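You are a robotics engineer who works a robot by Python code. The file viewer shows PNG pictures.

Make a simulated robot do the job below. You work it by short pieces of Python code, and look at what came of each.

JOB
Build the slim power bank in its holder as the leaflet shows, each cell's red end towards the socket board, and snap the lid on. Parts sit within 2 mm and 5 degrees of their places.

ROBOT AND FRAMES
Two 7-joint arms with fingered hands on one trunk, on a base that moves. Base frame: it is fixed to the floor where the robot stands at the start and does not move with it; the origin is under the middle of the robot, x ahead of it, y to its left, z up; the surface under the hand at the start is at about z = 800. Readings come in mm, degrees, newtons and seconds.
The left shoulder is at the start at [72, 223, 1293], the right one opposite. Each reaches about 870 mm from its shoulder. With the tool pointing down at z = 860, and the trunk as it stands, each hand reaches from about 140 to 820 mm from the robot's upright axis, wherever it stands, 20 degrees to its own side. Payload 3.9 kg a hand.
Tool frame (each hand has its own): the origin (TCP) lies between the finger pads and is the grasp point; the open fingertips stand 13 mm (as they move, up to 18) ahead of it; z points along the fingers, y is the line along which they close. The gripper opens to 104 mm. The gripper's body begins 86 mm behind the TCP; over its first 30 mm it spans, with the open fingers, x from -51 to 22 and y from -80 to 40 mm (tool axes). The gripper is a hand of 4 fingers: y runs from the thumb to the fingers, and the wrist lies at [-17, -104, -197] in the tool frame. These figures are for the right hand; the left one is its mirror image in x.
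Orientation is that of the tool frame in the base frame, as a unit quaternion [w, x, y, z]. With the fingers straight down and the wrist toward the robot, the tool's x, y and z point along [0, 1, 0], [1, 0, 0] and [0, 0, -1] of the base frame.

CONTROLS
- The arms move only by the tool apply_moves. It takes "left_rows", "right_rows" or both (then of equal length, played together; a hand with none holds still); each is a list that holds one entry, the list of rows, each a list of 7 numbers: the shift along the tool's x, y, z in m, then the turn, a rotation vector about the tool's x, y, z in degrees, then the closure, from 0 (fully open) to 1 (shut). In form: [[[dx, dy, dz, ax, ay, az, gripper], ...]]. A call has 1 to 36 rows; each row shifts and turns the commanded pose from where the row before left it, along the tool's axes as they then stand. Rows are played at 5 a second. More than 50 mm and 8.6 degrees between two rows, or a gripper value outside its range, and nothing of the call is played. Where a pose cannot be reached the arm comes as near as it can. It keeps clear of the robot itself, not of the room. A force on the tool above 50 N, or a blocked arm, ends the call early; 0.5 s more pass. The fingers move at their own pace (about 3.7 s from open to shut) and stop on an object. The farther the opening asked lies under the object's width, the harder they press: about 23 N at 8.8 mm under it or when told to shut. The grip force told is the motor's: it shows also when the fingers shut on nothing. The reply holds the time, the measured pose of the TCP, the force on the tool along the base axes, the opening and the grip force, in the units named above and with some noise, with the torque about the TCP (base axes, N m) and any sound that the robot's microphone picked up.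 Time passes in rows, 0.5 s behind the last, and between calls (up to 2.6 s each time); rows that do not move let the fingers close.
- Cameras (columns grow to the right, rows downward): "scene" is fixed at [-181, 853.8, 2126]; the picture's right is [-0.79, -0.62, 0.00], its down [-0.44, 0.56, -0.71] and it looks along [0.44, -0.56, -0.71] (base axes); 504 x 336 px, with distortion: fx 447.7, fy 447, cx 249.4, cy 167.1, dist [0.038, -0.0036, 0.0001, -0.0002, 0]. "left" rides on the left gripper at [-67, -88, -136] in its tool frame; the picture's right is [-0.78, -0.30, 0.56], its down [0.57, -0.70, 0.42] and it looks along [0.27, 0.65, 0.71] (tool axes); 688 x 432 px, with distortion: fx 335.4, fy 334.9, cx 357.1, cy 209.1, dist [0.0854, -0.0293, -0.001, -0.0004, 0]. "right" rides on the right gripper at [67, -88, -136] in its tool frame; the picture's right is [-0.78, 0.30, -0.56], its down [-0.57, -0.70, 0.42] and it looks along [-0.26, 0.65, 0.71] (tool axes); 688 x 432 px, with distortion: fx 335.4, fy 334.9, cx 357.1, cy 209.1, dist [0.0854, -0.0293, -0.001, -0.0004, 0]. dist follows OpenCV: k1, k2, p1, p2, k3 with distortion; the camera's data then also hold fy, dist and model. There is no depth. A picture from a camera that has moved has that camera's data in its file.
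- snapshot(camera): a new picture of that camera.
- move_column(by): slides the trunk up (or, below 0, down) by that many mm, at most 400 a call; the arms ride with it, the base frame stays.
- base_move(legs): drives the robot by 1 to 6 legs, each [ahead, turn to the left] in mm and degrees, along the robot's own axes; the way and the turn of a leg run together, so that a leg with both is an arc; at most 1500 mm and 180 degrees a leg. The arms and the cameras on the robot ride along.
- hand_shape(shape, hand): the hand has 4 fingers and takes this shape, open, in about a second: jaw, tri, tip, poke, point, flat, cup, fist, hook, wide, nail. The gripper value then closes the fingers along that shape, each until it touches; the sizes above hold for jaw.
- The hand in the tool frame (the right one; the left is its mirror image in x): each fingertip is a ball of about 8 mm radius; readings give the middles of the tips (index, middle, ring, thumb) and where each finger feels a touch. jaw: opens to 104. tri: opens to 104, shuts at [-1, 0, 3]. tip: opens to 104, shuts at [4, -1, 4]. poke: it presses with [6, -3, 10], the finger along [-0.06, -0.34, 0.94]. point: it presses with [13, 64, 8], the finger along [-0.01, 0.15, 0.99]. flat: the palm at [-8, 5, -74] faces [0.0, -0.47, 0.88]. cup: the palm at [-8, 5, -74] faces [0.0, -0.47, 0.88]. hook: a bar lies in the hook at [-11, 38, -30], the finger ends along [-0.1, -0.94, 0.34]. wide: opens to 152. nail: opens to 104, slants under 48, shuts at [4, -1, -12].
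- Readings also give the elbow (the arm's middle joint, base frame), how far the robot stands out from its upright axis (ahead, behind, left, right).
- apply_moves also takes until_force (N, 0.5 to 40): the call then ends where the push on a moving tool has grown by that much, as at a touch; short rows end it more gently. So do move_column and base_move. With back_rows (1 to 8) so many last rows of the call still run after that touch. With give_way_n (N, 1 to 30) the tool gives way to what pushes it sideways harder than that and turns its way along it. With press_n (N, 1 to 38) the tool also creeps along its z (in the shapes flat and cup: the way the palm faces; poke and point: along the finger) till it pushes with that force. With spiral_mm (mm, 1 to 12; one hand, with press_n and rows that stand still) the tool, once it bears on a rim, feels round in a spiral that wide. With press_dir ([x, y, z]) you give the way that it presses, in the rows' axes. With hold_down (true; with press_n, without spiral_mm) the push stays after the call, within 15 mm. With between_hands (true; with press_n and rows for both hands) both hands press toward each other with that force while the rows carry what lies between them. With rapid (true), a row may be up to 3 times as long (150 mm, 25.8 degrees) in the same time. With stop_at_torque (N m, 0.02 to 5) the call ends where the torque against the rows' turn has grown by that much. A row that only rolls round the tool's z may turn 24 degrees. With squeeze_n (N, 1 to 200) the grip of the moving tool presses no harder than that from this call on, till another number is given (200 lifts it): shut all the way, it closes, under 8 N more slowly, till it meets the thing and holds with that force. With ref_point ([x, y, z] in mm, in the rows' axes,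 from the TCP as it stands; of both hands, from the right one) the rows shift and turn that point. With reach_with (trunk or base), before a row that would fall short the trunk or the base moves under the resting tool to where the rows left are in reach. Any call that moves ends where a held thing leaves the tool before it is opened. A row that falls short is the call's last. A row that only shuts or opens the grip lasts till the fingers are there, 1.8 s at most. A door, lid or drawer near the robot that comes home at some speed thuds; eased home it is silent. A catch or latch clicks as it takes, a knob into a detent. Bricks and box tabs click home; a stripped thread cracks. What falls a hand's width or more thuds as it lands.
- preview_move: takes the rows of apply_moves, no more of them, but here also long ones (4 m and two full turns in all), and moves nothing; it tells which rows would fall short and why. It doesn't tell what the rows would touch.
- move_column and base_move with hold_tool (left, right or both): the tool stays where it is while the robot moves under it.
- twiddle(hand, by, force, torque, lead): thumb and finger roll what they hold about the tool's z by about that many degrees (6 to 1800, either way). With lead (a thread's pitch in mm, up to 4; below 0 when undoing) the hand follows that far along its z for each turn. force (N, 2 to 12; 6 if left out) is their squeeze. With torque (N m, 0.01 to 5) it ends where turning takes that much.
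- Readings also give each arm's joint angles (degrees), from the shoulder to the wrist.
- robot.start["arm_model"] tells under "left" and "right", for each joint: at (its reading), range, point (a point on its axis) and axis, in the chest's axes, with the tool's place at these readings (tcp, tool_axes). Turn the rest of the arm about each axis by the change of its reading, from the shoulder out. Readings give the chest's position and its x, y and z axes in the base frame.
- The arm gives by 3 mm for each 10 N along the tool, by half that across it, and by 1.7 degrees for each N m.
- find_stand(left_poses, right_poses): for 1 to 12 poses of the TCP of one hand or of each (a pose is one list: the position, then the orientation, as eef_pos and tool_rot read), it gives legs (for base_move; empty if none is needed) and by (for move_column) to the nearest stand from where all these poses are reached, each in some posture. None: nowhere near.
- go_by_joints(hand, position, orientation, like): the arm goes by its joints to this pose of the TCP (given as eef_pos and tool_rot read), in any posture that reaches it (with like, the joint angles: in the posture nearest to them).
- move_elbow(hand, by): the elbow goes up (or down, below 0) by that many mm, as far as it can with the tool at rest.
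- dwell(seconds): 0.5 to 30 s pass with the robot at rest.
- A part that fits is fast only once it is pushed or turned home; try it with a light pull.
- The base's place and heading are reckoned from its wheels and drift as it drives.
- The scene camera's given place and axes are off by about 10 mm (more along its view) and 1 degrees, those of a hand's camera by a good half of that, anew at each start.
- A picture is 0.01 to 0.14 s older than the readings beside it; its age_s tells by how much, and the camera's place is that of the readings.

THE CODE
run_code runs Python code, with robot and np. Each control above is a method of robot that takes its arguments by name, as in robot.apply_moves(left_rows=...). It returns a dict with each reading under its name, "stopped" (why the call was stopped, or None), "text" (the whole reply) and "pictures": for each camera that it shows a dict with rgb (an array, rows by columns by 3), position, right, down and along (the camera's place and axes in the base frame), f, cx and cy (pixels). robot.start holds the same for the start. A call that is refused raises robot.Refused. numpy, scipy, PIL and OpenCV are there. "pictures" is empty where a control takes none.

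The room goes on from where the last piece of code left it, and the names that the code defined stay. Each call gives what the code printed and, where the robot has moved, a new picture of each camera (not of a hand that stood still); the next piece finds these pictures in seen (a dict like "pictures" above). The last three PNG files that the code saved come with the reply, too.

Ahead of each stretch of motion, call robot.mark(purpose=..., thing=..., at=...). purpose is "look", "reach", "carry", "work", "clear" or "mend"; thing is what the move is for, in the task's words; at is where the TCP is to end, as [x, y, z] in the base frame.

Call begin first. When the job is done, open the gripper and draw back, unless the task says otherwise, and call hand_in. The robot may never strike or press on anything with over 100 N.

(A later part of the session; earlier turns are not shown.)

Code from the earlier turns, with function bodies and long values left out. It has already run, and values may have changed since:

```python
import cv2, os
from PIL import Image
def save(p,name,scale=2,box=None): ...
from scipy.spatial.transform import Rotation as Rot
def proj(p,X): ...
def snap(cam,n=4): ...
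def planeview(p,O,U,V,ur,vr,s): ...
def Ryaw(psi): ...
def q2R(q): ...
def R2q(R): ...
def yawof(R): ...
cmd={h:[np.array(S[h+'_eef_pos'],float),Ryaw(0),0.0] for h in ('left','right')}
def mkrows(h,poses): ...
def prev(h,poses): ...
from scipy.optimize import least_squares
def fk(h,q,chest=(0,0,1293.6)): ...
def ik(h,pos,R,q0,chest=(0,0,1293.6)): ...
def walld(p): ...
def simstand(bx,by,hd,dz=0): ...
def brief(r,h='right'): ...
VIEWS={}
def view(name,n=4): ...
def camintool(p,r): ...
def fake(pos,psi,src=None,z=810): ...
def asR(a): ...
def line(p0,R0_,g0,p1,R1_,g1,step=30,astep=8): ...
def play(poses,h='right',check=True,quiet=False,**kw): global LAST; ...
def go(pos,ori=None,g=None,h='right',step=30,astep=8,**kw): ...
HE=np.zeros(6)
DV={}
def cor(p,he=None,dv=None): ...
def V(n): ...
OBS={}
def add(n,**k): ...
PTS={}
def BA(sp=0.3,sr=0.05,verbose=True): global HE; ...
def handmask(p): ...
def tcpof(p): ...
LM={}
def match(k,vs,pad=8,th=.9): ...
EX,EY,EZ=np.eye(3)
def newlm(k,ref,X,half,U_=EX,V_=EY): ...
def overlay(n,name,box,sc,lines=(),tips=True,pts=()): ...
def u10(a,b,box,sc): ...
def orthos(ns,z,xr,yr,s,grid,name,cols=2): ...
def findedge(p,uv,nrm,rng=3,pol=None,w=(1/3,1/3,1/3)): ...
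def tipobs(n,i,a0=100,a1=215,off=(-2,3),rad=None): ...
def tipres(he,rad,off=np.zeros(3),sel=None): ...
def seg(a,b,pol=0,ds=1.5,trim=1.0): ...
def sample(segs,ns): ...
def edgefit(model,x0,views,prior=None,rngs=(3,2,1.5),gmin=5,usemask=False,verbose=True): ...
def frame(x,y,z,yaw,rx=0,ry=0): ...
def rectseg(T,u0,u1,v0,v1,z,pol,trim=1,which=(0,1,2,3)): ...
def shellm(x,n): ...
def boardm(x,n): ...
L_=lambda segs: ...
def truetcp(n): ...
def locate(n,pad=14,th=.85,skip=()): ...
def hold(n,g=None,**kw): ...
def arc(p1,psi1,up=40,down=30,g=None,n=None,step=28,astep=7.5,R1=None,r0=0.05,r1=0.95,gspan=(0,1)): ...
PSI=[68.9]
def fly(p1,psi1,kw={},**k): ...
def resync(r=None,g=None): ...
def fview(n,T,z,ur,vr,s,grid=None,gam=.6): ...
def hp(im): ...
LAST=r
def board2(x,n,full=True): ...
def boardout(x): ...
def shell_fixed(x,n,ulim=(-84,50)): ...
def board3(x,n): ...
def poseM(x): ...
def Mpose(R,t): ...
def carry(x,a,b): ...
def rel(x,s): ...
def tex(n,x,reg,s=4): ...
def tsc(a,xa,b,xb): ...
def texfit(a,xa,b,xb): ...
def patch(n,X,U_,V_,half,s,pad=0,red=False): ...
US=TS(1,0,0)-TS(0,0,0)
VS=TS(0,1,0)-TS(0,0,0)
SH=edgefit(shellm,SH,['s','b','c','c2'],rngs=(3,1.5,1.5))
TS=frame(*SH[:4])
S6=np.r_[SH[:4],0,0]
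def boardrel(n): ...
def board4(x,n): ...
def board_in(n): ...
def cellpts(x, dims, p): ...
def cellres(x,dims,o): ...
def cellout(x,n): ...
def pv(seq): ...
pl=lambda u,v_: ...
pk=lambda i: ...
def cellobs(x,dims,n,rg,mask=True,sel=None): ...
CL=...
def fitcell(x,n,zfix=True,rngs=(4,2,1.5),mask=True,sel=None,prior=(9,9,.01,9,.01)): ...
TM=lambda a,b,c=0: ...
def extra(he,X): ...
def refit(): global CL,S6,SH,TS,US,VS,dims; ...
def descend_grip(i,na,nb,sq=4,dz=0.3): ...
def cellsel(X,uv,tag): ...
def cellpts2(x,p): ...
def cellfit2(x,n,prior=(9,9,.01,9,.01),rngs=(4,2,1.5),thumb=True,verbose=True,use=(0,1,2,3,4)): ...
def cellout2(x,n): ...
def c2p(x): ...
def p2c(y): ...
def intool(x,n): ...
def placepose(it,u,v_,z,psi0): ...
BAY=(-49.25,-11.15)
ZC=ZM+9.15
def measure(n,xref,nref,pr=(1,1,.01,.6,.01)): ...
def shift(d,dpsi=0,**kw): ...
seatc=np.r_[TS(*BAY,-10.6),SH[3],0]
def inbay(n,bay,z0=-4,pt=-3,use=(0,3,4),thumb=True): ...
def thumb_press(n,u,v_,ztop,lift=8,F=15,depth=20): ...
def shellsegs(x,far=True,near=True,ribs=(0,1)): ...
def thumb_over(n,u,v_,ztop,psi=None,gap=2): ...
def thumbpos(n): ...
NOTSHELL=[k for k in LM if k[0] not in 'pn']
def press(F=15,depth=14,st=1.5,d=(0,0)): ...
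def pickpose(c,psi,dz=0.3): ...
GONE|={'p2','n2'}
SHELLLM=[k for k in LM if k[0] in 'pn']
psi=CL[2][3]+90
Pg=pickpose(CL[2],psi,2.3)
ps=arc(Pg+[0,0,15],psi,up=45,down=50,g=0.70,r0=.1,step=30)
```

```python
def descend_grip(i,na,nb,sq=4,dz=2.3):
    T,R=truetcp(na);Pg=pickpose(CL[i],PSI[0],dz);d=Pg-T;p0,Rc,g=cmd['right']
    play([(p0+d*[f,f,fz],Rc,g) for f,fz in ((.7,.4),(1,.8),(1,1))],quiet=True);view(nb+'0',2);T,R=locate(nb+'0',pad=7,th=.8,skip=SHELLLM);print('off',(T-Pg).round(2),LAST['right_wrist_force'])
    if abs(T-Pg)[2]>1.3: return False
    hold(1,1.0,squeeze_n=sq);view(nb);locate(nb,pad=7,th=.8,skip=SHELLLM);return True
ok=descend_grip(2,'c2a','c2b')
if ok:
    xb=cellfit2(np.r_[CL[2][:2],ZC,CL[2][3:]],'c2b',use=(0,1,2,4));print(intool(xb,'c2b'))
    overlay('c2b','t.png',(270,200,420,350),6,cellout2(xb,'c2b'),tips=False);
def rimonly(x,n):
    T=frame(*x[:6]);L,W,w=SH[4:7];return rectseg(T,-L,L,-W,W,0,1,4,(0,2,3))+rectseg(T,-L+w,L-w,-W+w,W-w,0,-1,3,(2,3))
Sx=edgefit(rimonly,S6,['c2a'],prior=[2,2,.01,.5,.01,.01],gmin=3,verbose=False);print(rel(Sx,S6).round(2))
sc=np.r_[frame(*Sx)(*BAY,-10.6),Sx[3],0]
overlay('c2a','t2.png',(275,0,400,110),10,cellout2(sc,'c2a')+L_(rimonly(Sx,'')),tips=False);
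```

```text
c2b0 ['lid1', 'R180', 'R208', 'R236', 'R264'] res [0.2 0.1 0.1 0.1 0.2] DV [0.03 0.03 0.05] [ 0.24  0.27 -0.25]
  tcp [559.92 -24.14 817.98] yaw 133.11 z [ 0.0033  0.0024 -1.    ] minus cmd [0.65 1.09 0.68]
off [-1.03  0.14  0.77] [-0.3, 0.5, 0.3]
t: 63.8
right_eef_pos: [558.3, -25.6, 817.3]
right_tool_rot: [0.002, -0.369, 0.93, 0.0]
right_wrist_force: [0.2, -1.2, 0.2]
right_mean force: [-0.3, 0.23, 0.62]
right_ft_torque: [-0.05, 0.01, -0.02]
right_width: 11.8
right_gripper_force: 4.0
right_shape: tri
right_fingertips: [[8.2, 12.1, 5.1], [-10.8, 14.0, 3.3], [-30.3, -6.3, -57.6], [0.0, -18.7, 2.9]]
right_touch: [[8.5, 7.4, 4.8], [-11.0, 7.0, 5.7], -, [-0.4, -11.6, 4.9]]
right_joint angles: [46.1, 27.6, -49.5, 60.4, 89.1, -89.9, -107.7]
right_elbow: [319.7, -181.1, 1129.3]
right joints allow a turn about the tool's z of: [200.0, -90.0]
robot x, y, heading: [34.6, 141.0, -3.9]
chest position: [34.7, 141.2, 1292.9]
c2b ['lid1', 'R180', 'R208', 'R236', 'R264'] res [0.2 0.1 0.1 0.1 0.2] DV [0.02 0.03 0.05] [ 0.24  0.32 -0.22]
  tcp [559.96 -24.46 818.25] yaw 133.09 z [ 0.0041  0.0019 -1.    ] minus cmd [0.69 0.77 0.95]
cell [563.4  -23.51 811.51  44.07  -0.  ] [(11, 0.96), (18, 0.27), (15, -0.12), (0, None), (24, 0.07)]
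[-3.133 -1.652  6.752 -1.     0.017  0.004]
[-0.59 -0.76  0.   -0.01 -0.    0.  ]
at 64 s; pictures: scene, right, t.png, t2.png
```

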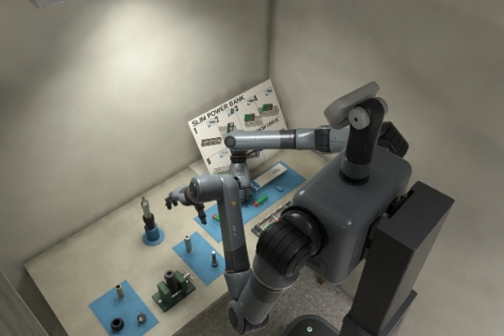

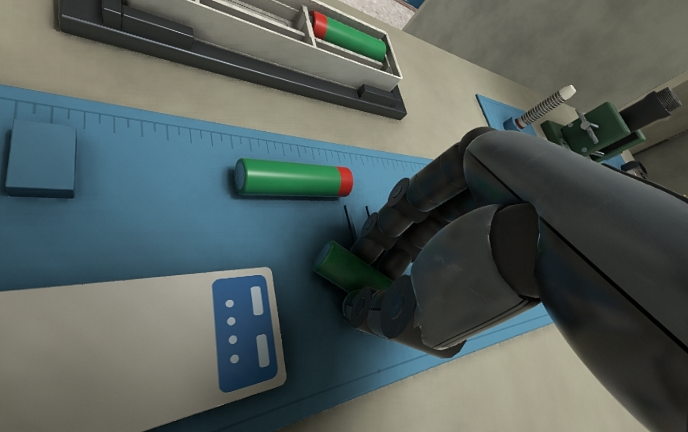

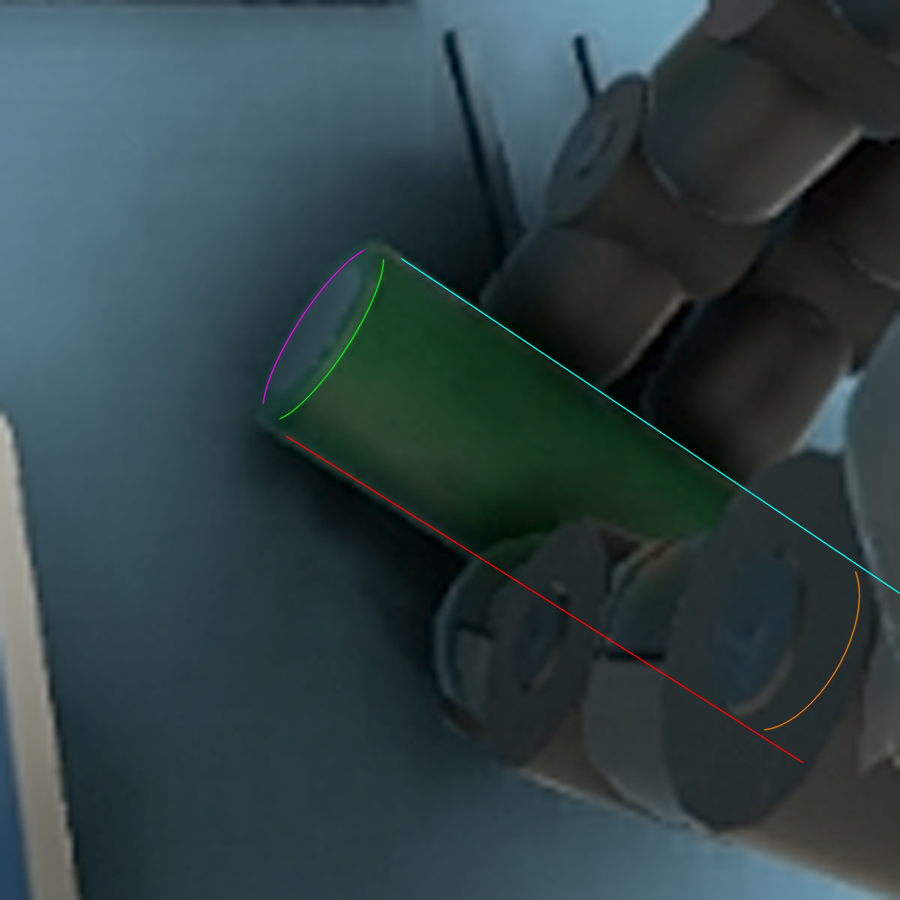

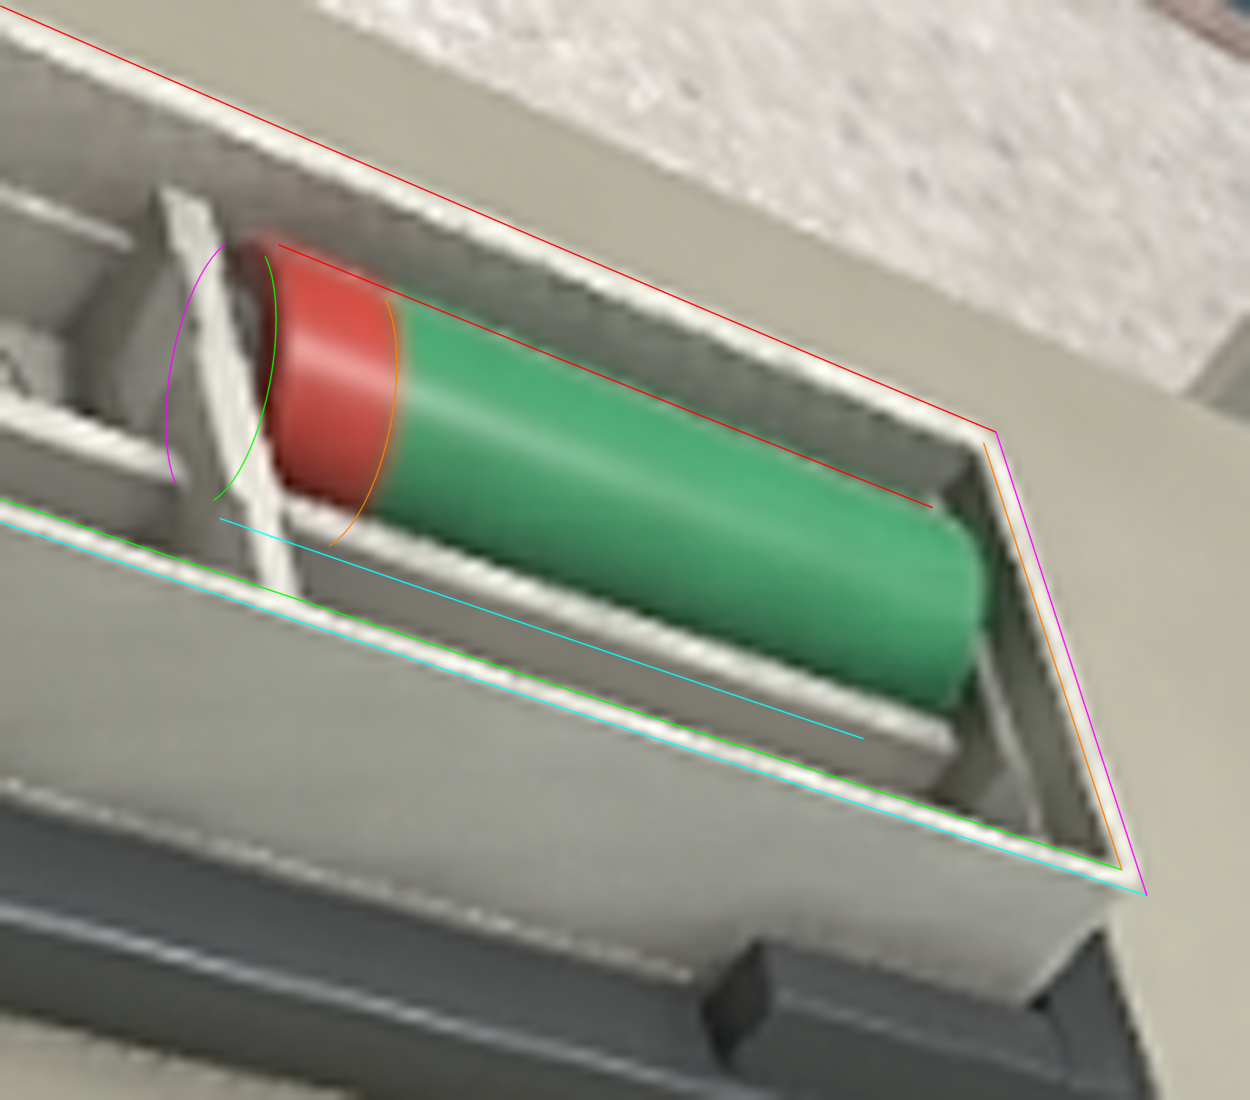

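```python
def placepose(it,u,v_,z,psi0):
    psi=SH[3]-90+np.degrees(np.arctan2(it[4],it[3]));psi=psi0+(psi-psi0+180)%360-180
    return TS(u,v_,z)-Ryaw(psi)@it[:3],psi
it=intool(xb,'c2b');BAY=(-49.2,11.15)
Pp,psi=placepose(it,*BAY,10,-9);print(Pp,psi)
robot.mark(purpose='carry',thing='second cell',at=(Pp-[0,0,5]).tolist())
ps=arc(Pp,psi,up=60,down=30,r0=.02,r1=.97,astep=8.4);print(len(ps))
r=play(ps[:6],squeeze_n=3);view('c2c');DV['c2c']=np.zeros(6)
save(np.hstack([(255*(VIEWS[n]['rgb'][215:320,300:400]/255.)**.5).astype(np.uint8) for n in ('c2b','c2c')]),'t2.png',8)
x0=p2c(carry(c2p(xb),'c2b','c2c'));print(intool(cellfit2(x0,'c2c',use=(0,1,2,4),rngs=(2,1.5)),'c2c'))
```

```text
[411.70863804  31.21648228 847.70479589] -10.167281236164825
22
t: 65.6
right_eef_pos: [541.2, -19.0, 851.1]
right_tool_rot: [0.004, -0.084, 0.996, -0.001]
right_wrist_force: [0.3, 0.1, -0.7]
right_ft_torque: [-0.03, 0.0, 0.01]
right_width: 10.2
right_gripper_force: 2.9
right_shape: tri
right_fingertips: [[8.2, 12.1, 5.1], [-10.8, 14.0, 3.3], [-30.2, -5.4, -59.6], [0.0, -18.7, 2.9]]
right_touch: [[8.1, 5.0, 4.9], [-11.3, 6.8, 4.8], -, [0.9, -11.2, 5.5]]
right_joint angles: [32.2, 40.6, -42.5, 89.1, 85.7, -73.0, -70.3]
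right_elbow: [255.2, -256.5, 1115.3]
right joints allow a turn about the tool's z of: [170.0, -130.0]
robot x, y, heading: [34.5, 141.0, -3.9]
chest position: [35.0, 141.2, 1292.8]
cell [544.43 -18.76 844.54  12.03   0.12] [(11, 0.47), (20, -0.09), (15, 0.48), (0, None), (25, 0.08)]
[-2.366 -2.232  6.747 -0.999  0.041  0.004]
at 66 s; pictures: scene, right, t2.png
```

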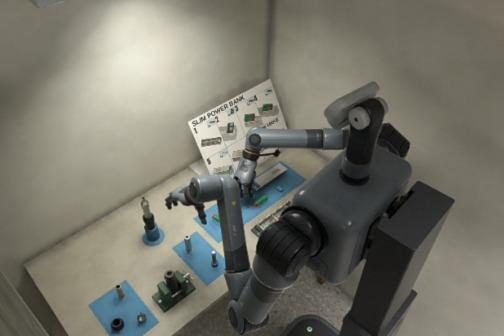

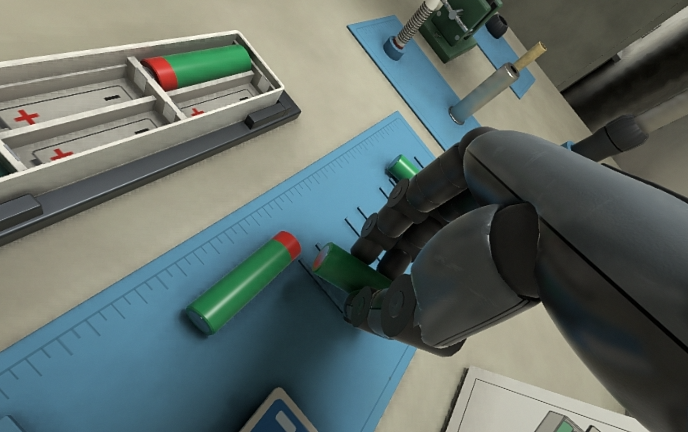

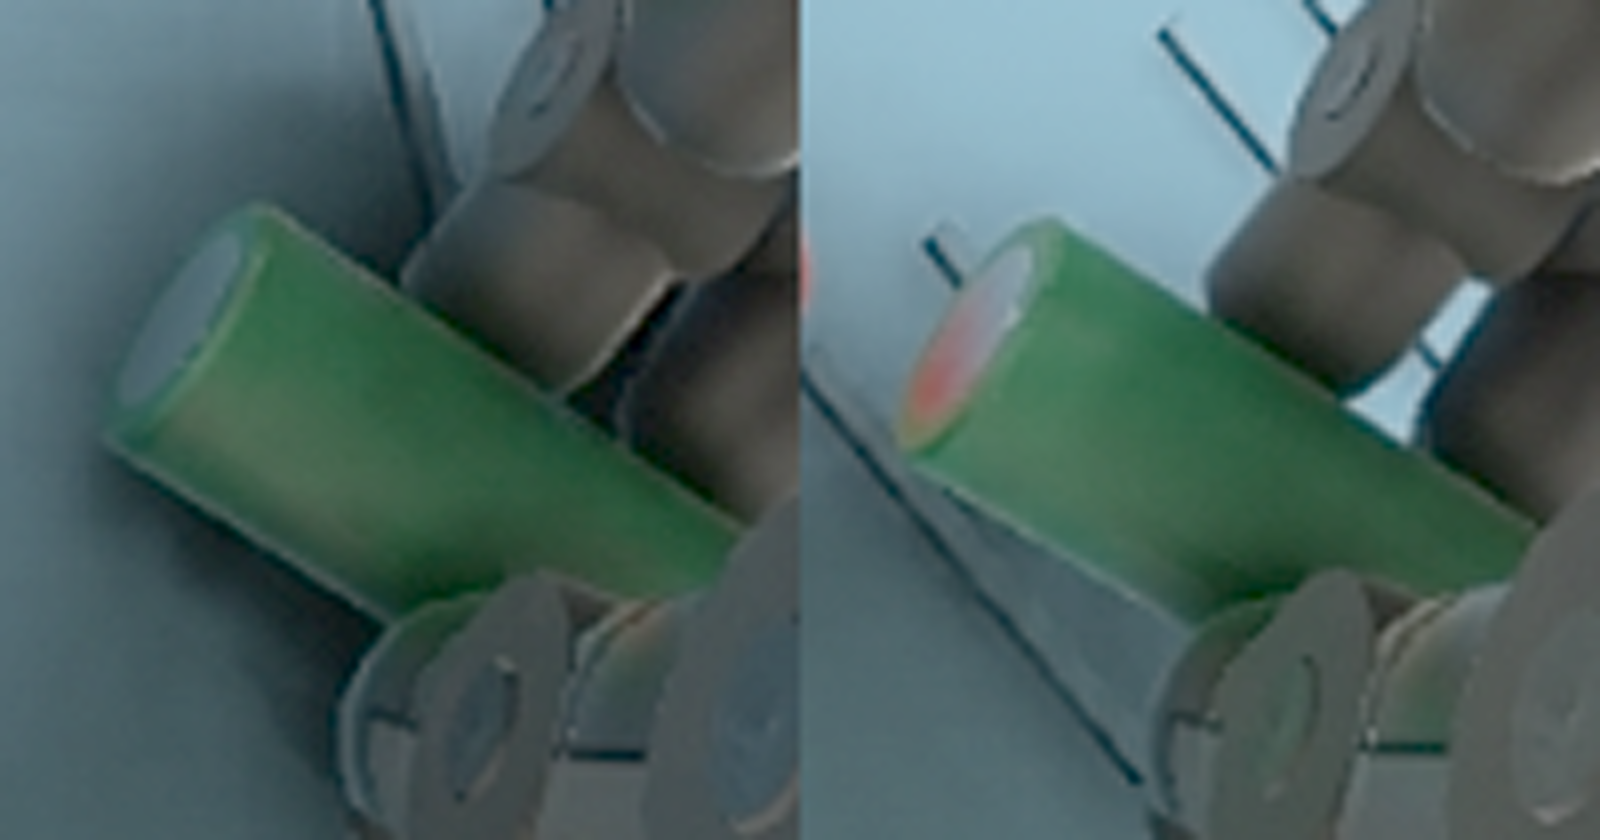

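```python
xc=cellfit2(x0,'c2c',use=(0,1,2,4),rngs=(2,1.5));it=intool(xc,'c2c')
Pp2,psi2=placepose(it,BAY[0]-.6,BAY[1]-.7,9.5,-9);rest=ps[6:];n=len(rest)
rest=[(p+(Pp2-Pp)*(i+1)/n,Rot.from_euler('z',(psi2-psi)*(i+1)/n,degrees=True).as_matrix()@R_,g_) for i,(p,R_,g_) in enumerate(rest)]
r=play(rest+rest[-1:]);PSI[0]=psi2
if r['stopped']: resync()
view('c2d')
def shellloc(n,ribs=(0,1),lms=True,rngs=(4,2,1.5,1.5),extra_mask=None):
    # camera pose against the shell alone (edges + floor marks)
    DV[n]=np.zeros(6);segs=shellsegs(S6,ribs=ribs);ns=[max(3,int(np.linalg.norm(s[1]-s[0])/(2 if np.linalg.norm(s[1]-s[0])>45 else .7))) for s in segs]
    X,Tn,Po=sample(segs,ns);m=handmask(VIEWS[n]);f_=VIEWS[n]['rgb'].astype(float)
    sat=((f_.max(2)-f_.min(2))/(f_.max(2)+8)>.33).astype(np.uint8);m=m|cv2.dilate(sat,np.ones((3,3),np.uint8))
    if extra_mask is not None: m=m|extra_mask
    for j,rg in enumerate(rngs):
        p=V(n);uv=proj(p,X);d=proj(p,X+.1*Tn)-uv;d/=np.linalg.norm(d,axis=1)[:,None]+1e-12;N=np.c_[d[:,1],-d[:,0]]
        e,g=findedge(p,uv,N,rg,Po);ok=(g>4)&(m[np.clip(uv[:,1],0,431).astype(int),np.clip(uv[:,0],0,687).astype(int)]==0)
        ks=[]
        if lms and j>0:
            for k in SHELLLM:
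                if k not in GONE: match(k,[n],pad=7,th=.85)
            ks=[k for k in SHELLLM if n in OBS[k]]
        def f(dv):
            q=cor(VIEWS[n],HE,dv);r=((proj(q,X[ok])-e[ok])*N[ok]).sum(1);r=r/(1+(r/.4)**2)**.35/1.2
            r2=np.concatenate([(proj(q,PTS[k])-OBS[k][n])/.25 for k in ks]) if ks else []
            return np.r_[r,r2,dv[:3]/np.radians(.15),dv[3:5]/1.2,dv[5]/.7]
        s=least_squares(f,DV[n],x_scale='jac');DV[n]=s.x
    T,R=truetcp(n);print(n,'edges',ok.sum(),ks,'rms',s.fun.std().round(2),'DV',np.degrees(s.x[:3]).round(2),s.x[3:].round(2),'tcp',T.round(2),'-cmd',(T-VIEWS[n]['cmd'][0]).round(1))
    for k in ks: OBS[k].pop(n)
    return T,R
shellloc('c2d',ribs=(1,))
def measure(n,xref,nref,pr=(1,1,.01,.8,.01),use=(0,1,2,3,4)):
    x0=p2c(carry(c2p(xref),nref,n));x=cellfit2(x0,n,prior=pr,use=use,rngs=(2.5,1.5));q=rel(c2p(x),S6);print('carried',rel(c2p(x0),S6).round(2),'fitted',q.round(2));return x,q
x,q=measure('c2d',xc,'c2c',use=(0,1,2,4))
overlay('c2d','t.png',(250,170,440,370),6,cellout2(x,'c2d')+L_(shellsegs(S6)),tips=False);
save(np.hstack([(255*(VIEWS[n]['rgb'][215:320,300:400]/255.)**.5).astype(np.uint8) for n in ('c2c','c2d')]),'t2.png',8)
```

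```text
cell [544.43 -18.76 844.54  12.03   0.12] [(11, 0.47), (20, -0.09), (15, 0.48), (0, None), (25, 0.08)]
t: 69.3
right_eef_pos: [411.2, 30.5, 848.7]
right_tool_rot: [0.002, 0.775, 0.632, 0.003]
right_wrist_force: [-0.2, 0.5, -0.6]
right_ft_torque: [0.0, 0.05, 0.01]
right_width: 11.8
right_gripper_force: 3.1
right_shape: tri
right_fingertips: [[8.2, 12.1, 5.1], [-10.8, 14.0, 3.3], [-30.2, -5.4, -59.6], [0.0, -17.5, 2.6]]
right_touch: [[8.0, 6.8, 4.5], [-11.0, 7.1, 5.8], -, [-0.6, -10.7, 5.3]]
right_joint angles: [-21.3, 12.7, -44.6, 118.4, -33.1, -69.2, 51.2]
right_elbow: [-4.4, -118.1, 1018.8]
right joints allow a turn about the tool's z of: [30.0, -330.0]
robot x, y, heading: [34.5, 141.0, -3.9]
chest position: [34.9, 141.2, 1292.8]
c2d edges 283 [] rms 0.22 DV [-0.06 -0.04  0.07] [1.08 0.35 0.29] tcp [411.31  30.17 847.42] -cmd [-0.3 -0.8  0.2]
cell [ 408.85   28.45  840.65 -100.79   -0.22] [(12, -0.23), (19, -0.02), (20, 0.12), (0, None), (24, -0.03)]
carried [-48.94  10.37   9.7   -0.19   0.     0.22] fitted [-49.12  10.47   9.7   -1.59  -0.     0.22]
at 69 s; pictures: scene, right, t.png, t2.png
```

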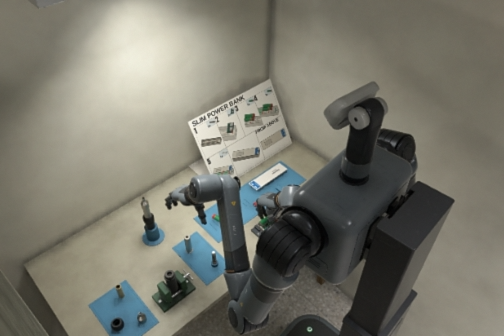

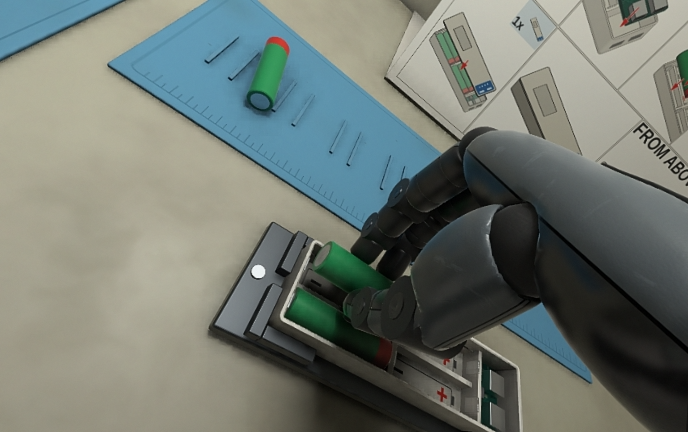

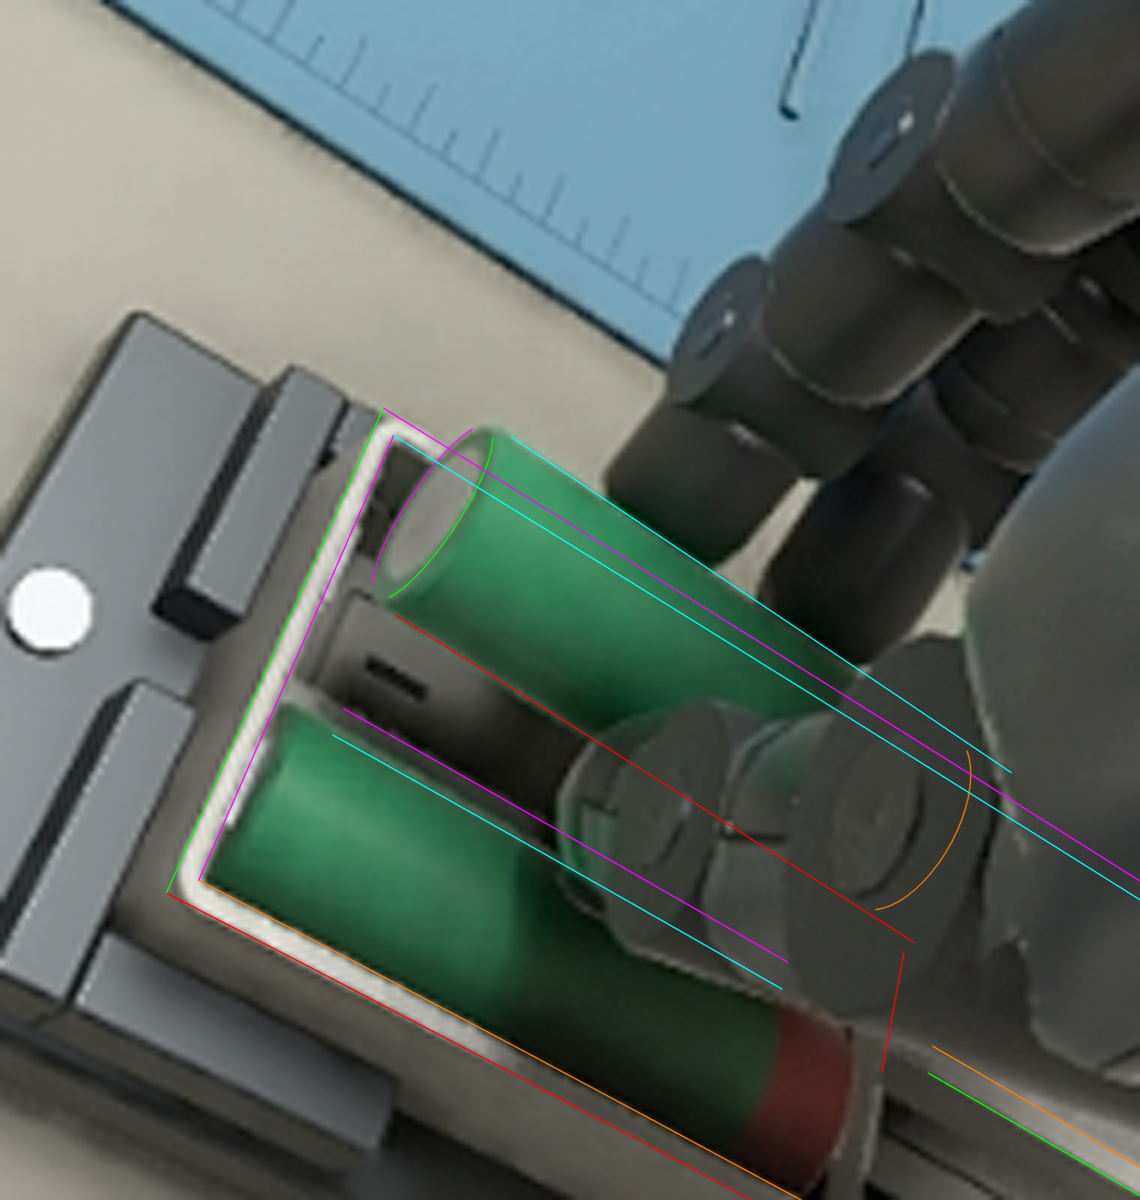

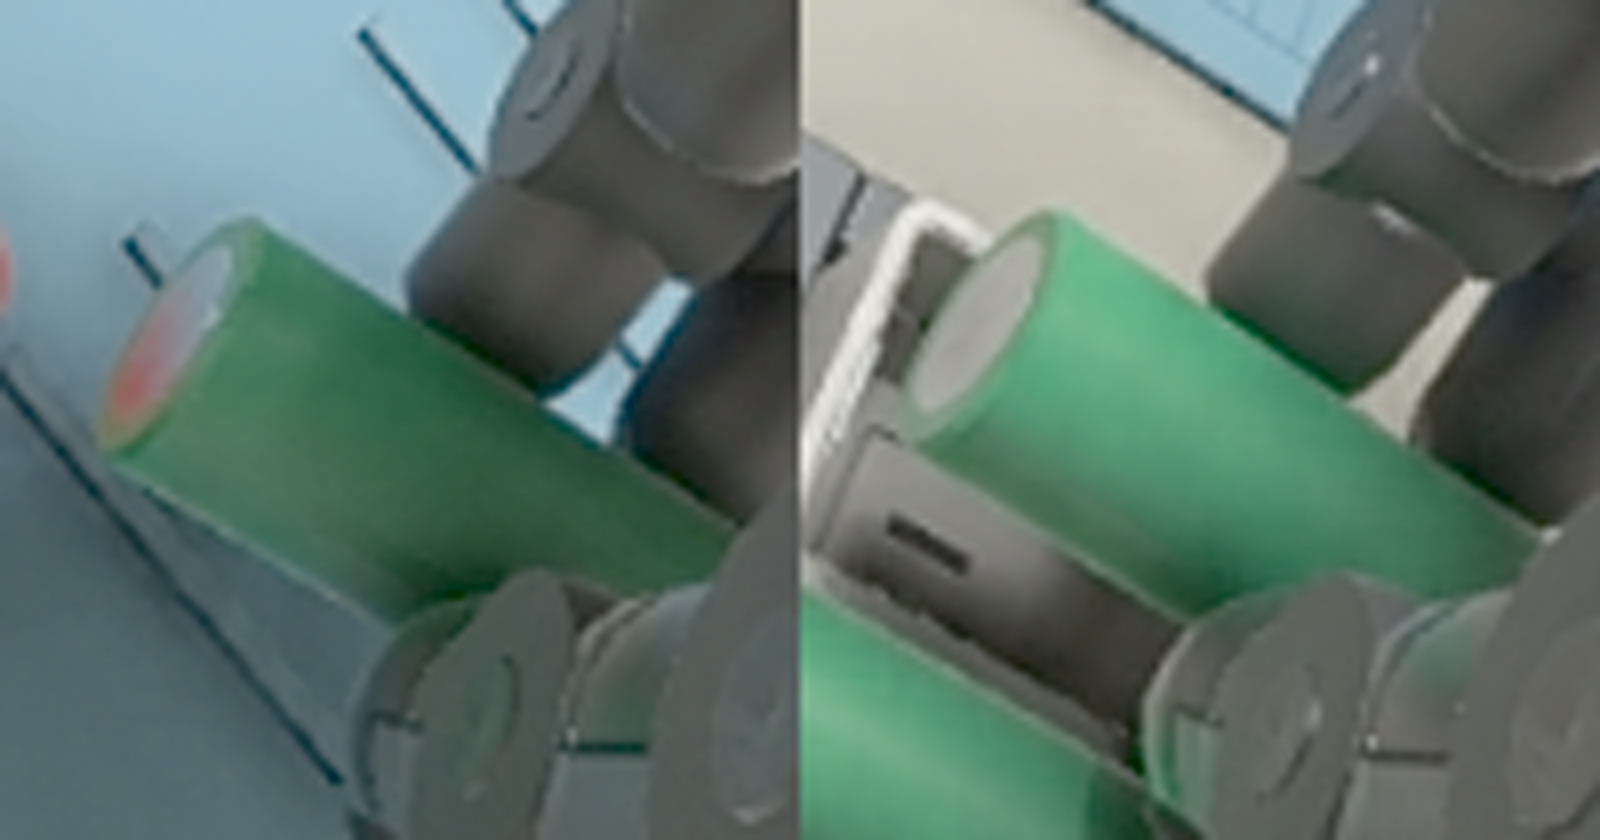

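```python
def discfit(x,n):
    p=V(n);h,pt=np.radians(x[3:5]);a=np.array([np.cos(h)*np.cos(pt),np.sin(h)*np.cos(pt),np.sin(pt)]);e1=np.cross(EZ,a);e1/=np.linalg.norm(e1);e2=np.cross(a,e1)
    th=np.linspace(0,2*np.pi,48,endpoint=False)[:,None];y=np.array([.4,0,7.2])
    P_=lambda y,t_=th:x[:3]+(y[0]-32.6)*a+y[1]*e1+y[2]*(np.cos(t_)*e1+np.sin(t_)*e2)
    for rg in (2,1.2,1.2):
        uv=proj(p,P_(y));d=proj(p,P_(y,th+.01))-uv;d/=np.linalg.norm(d,axis=1)[:,None];N=np.c_[d[:,1],-d[:,0]];N*=np.sign(((uv.mean(0)-uv)*N).sum(1))[:,None]
        e,g=findedge(p,uv,N,rg,1,w=(.6,-.7,.6));ok=g>1.5
        y=least_squares(lambda y:((proj(p,P_(y))-e)*N).sum(1)[ok],y,loss='soft_l1',f_scale=.3).x
    print('disc',y.round(2),ok.sum());return y[0]
print(discfit(np.r_[CL[2][:2],ZC,CL[2][3:]],'c2a'),discfit(np.r_[CL[3][:2],ZC,CL[3][3:]],'k'),discfit(np.r_[CL[3][:2],ZC,CL[3][3:]],'g'))
du=discfit(x,'c2d');q[0]+=du;print(q)
def shift(d,dpsi=0,settle=2,**kw):
    dw=d[0]*US+d[1]*VS+d[2]*EZ;PSI[0]+=dpsi;p,R,g=cmd['right']
    ps=line(p,R,g,p+dw,Rot.from_euler('z',dpsi,degrees=True).as_matrix()@R,g,2.5)
    r=play(ps+ps[-1:]*settle,quiet=True,**kw)
    print('t',r['t'],'F',r.get('right_mean force',r['right_wrist_force']),'w',r['right_width'],r.get('right_touch'),r['stopped'],r.get('heard'))
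    if r['stopped']: resync()
    return r
```

```text
disc [ 0.83 -0.    6.35] 47
disc [0.58 0.41 6.55] 48
disc [0.37 0.45 6.61] 48
0.8330161951518816 0.5811414016999622 0.3730157812524135
disc [0.74 0.02 6.69] 41
[-48.37150539  10.47211769   9.70120557  -1.59214549  -0.           0.22112214]
at 69 s; pictures: none, as the robot has not moved
```

```python
xr=x
shift([-.35,.7,-3.5],1.3);view('c2e');shellloc('c2e',ribs=(1,));x,q=measure('c2e',xr,'c2d',use=(0,1,2,4));q[0]+=discfit(x,'c2e')-.5;print(q.round(2))
def release(n,ribs):
    hold(1,0.72,quiet=True);print(LAST.get('heard'));view(n);shellloc(n,ribs=ribs)
    x=inbay(n,BAY,use=(0,2,3,4))
    overlay(n,'t.png',(260,200,420,380),7,cellout2(x,n),tips=False);return x
if abs(q[0]-BAY[0])<.4 and abs(q[1]-BAY[1])<1.2: release('c2g',(1,))
```

```text
t 70.1 F [-0.28, -0.01, -0.64] w 11.8 [[7.8, 7.1, 5.4], [-11.3, 7.0, 6.0], None, [0.0, -10.8, 5.5]] None None
c2e edges 295 [] rms 0.24 DV [-0.05 -0.02  0.03] [1.29 0.71 0.2 ] tcp [412.15  30.95 844.18] -cmd [-0.2 -0.3  0.5]
cell [409.7   29.24 837.41 -99.67  -0.35] [(12, -0.39), (16, 0.02), (20, -0.02), (0, None), (24, 0.01)]
carried [-49.98  11.22   6.45  -0.3    0.     0.35] fitted [-50.03  11.18   6.45  -0.48  -0.     0.35]
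disc [ 0.86 -0.03  6.67] 37
[-49.67  11.18   6.45  -0.48  -0.     0.35]
at 70 s; pictures: scene, right
```

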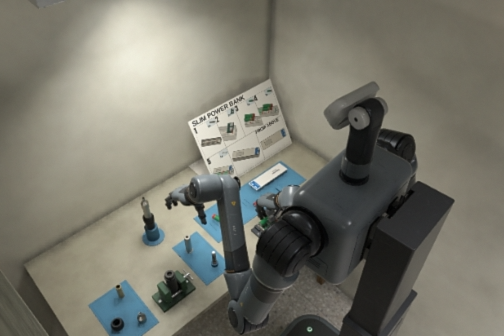

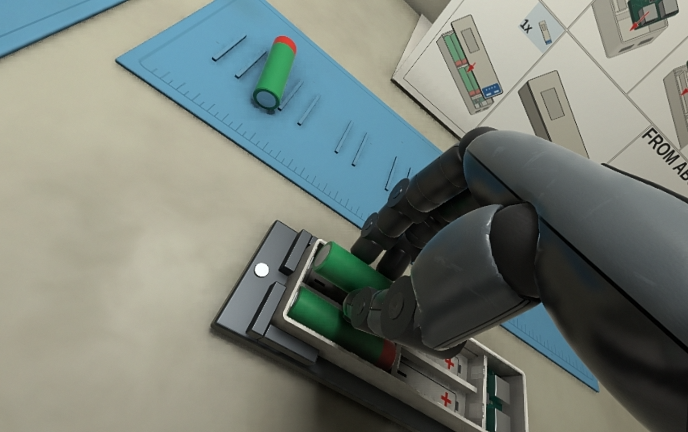

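```python
shift([.45,0,-.2],0,settle=1);view('c2f');shellloc('c2f',ribs=(1,));x,q=measure('c2f',xr,'c2d',use=(0,1,2,4));q[0]+=discfit(x,'c2f')-.5;print(q.round(2))
if abs(q[0]-BAY[0])<.42 and abs(q[1]-BAY[1])<1.2: release('c2g',(1,))
```

```text
t 70.6 F [-0.3, 0.0, -0.5] w 11.8 [[7.6, 6.2, 4.8], [-11.4, 7.6, 6.3], None, [-1.1, -10.6, 5.4]] None None
c2f edges 288 [] rms 0.23 DV [-0.02 -0.04  0.01] [0.92 0.2  0.14] tcp [412.13  29.62 844.1 ] -cmd [-0.1 -1.2  0.6]
cell [409.62  27.8  837.32 -99.9   -0.38] [(12, -0.37), (19, -0.14), (16, 0.23), (0, None), (24, 0.01)]
carried [-48.67  11.41   6.37  -0.29  -0.     0.38] fitted [-48.6   11.34   6.37  -0.71   0.     0.38]
disc [ 0.64 -0.16  6.77] 47
[-48.46  11.34   6.37  -0.71   0.     0.38]
at 71 s; pictures: scene
```

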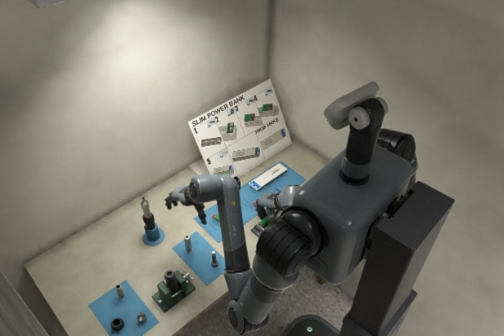

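```python
view('c2f2');shellloc('c2f2',ribs=(1,));x,q=measure('c2f2',xr,'c2d',use=(0,1,2,4));q[0]+=discfit(x,'c2f2')-.5;print(q.round(2))
if abs(q[0]-BAY[0])>=.42:
    shift([(BAY[0]-q[0])*.6,0,0],0,settle=2);view('c2f3');shellloc('c2f3',ribs=(1,));x,q=measure('c2f3',xr,'c2d',use=(0,1,2,4));q[0]+=discfit(x,'c2f3')-.5;print(q.round(2))
if abs(q[0]-BAY[0])<.45 and abs(q[1]-BAY[1])<1.2: release('c2g',(1,))
```

```text
c2f2 edges 290 [] rms 0.23 DV [-0.03 -0.04  0.01] [0.92 0.2  0.13] tcp [412.13  29.62 844.09] -cmd [-0.1 -1.2  0.6]
cell [409.63  27.8  837.32 -99.88  -0.38] [(12, -0.36), (19, -0.11), (16, 0.23), (0, None), (24, -0.0)]
carried [-48.67  11.41   6.37  -0.29   0.     0.38] fitted [-48.6   11.35   6.37  -0.68   0.     0.38]
disc [ 0.65 -0.16  6.78] 47
[-48.45  11.35   6.37  -0.68   0.     0.38]
t 71.3 F [-0.12, 0.05, -0.4] w 11.3 [[8.0, 6.7, 4.5], [-11.9, 7.7, 5.5], None, [0.6, -10.9, 5.1]] None None
c2f3 edges 285 [] rms 0.22 DV [-0.02 -0.03  0.  ] [0.91 0.19 0.13] tcp [412.16  29.54 843.8 ] -cmd [-0.2 -1.7  0.3]
cell [ 409.6    28.16  837.03 -100.77   -0.36] [(12, -0.59), (19, -0.21), (15, 0.34), (0, None), (24, -0.02)]
carried [-48.6   11.46   6.08  -0.3    0.     0.36] fitted [-48.95  11.26   6.08  -1.57  -0.     0.36]
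disc [ 0.68 -0.14  6.71] 44
[-48.77  11.26   6.08  -1.57  -0.     0.36]
None
c2g edges 293 [] rms 0.21 DV [-0.03 -0.04  0.  ] [0.93 0.11 0.1 ] tcp [412.2   29.55 843.99] -cmd [-0.1 -1.7  0.5]
cell [409.76  28.76 828.32 -99.55  -9.12] [(16, 0.05), (0, None), (17, 0.27), (0, None), (19, 0.63)]
in shell [-49.57  11.32  -2.63  -0.35   0.     9.12]
at 73 s; pictures: scene, right, t.png
```

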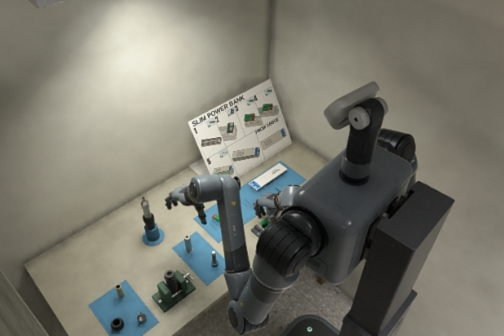

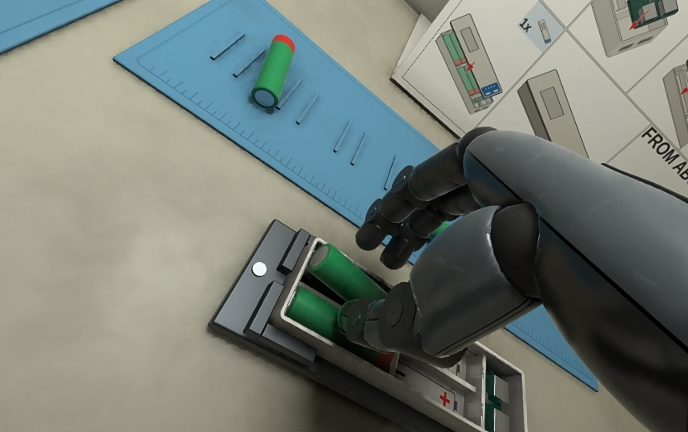

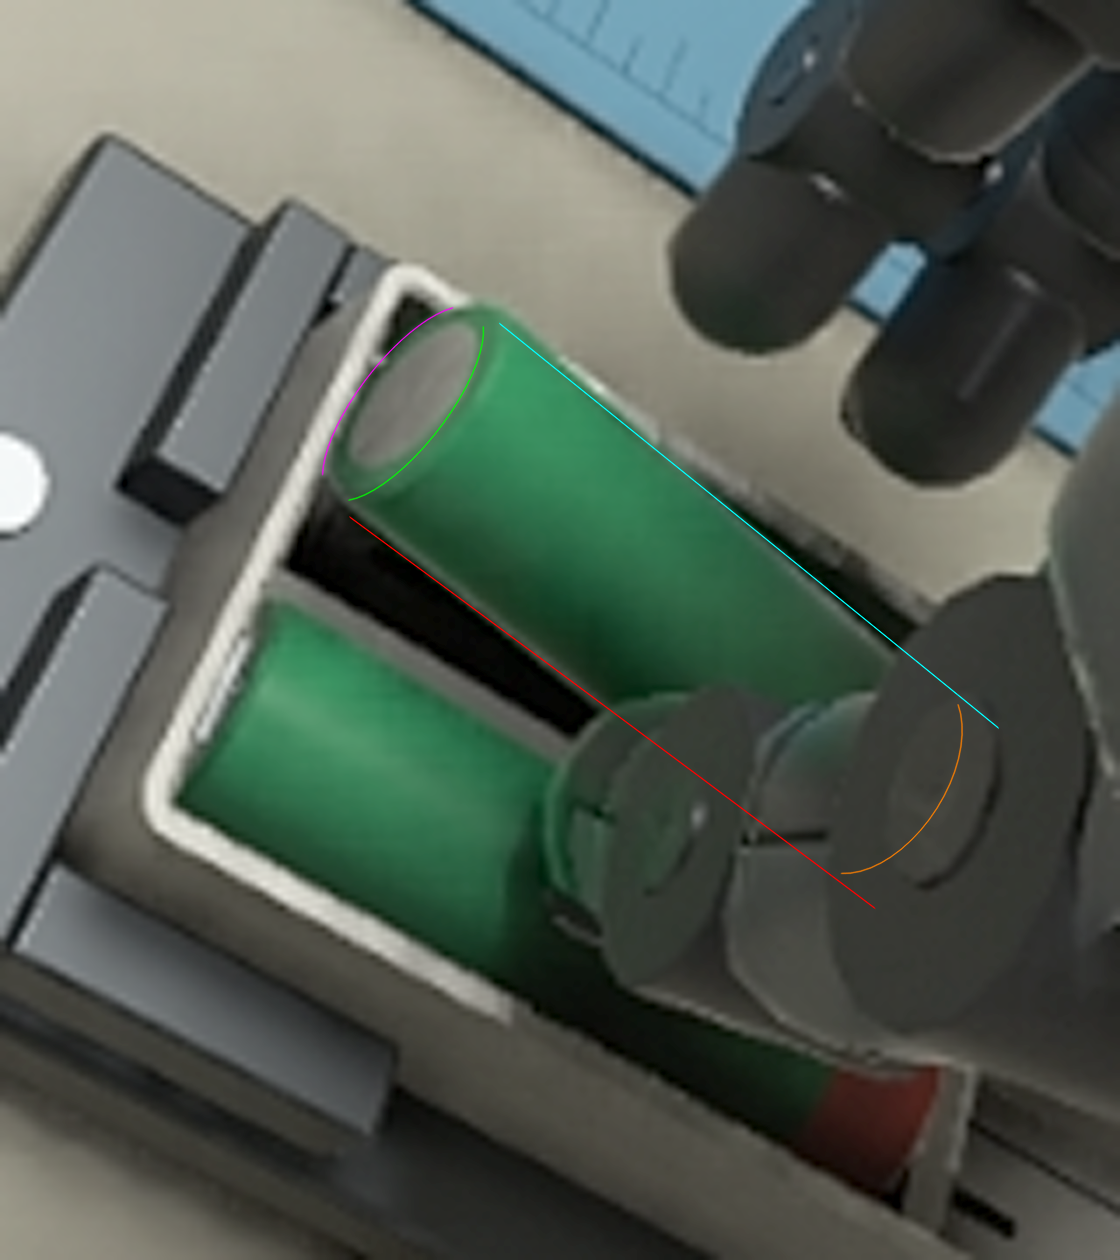

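```python
x=cellfit2(np.r_[TS(-49.3,11.15,-3.5),SH[3],-12],'c2g',prior=(2,.5,20,.5,20),rngs=(2.5,1.5,1.2),use=(0,1,4));print(rel(c2p(x),S6).round(2));du=discfit(x,'c2g')-.5
Rr,tt=poseM(c2p(x));a=Rr[:,0];up=Rr[:,2]
for nm,X in (('flat bottom',tt+(du-32.5)*a-9.1*up),('flat top',tt+(du-32.5)*a+9.1*up),('red bottom',tt+(du+32.5)*a-9.1*up),('red at wall top',tt+(du+32.5)*a+5*up)): print(nm,rel(np.r_[X,0,0,0],S6)[:3].round(2))
def ledge(x,n):
    return [seg(TS(x[0],a,x[1]),TS(x[0],b,x[1]),1,trim=.3) for a,b in ((-6,6),(16.5,20),(-20,-16.5))]
print(edgefit(ledge,[-82.4,-5.75],['s','b','c','k','o','r'],prior=[5,.1],rngs=(1.5,1.2),gmin=2))
overlay('c2g','t.png',(260,200,420,380),7,cellout2(x,'c2g'),tips=False)
Image.fromarray(np.hstack([fview(n,TS,-5.75,(-92,-70),(-27,27),14,([-82.4],[]),gam=.8) for n in ('b','c','o','r','c1i')])).save('t2.png')
```

```text
cell [408.85  29.42 829.67 -99.21 -12.  ] [(16, 0.29), (16, 0.05), (0, None), (0, None), (21, 0.11)]
[-50.08  10.32  -1.28  -0.01   0.    12.  ]
disc [0.37 0.45 6.45] 48
flat bottom [-83.88  10.33  -3.4 ]
flat top [-80.1   10.33  14.4 ]
red bottom [-20.31  10.32 -16.92]
red at wall top [-17.37  10.32  -3.12]
n 80 rms 0.14 sd [0.06 0.09]
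[-82.212232    -5.79232204]
at 73 s; pictures: t.png, t2.png
```

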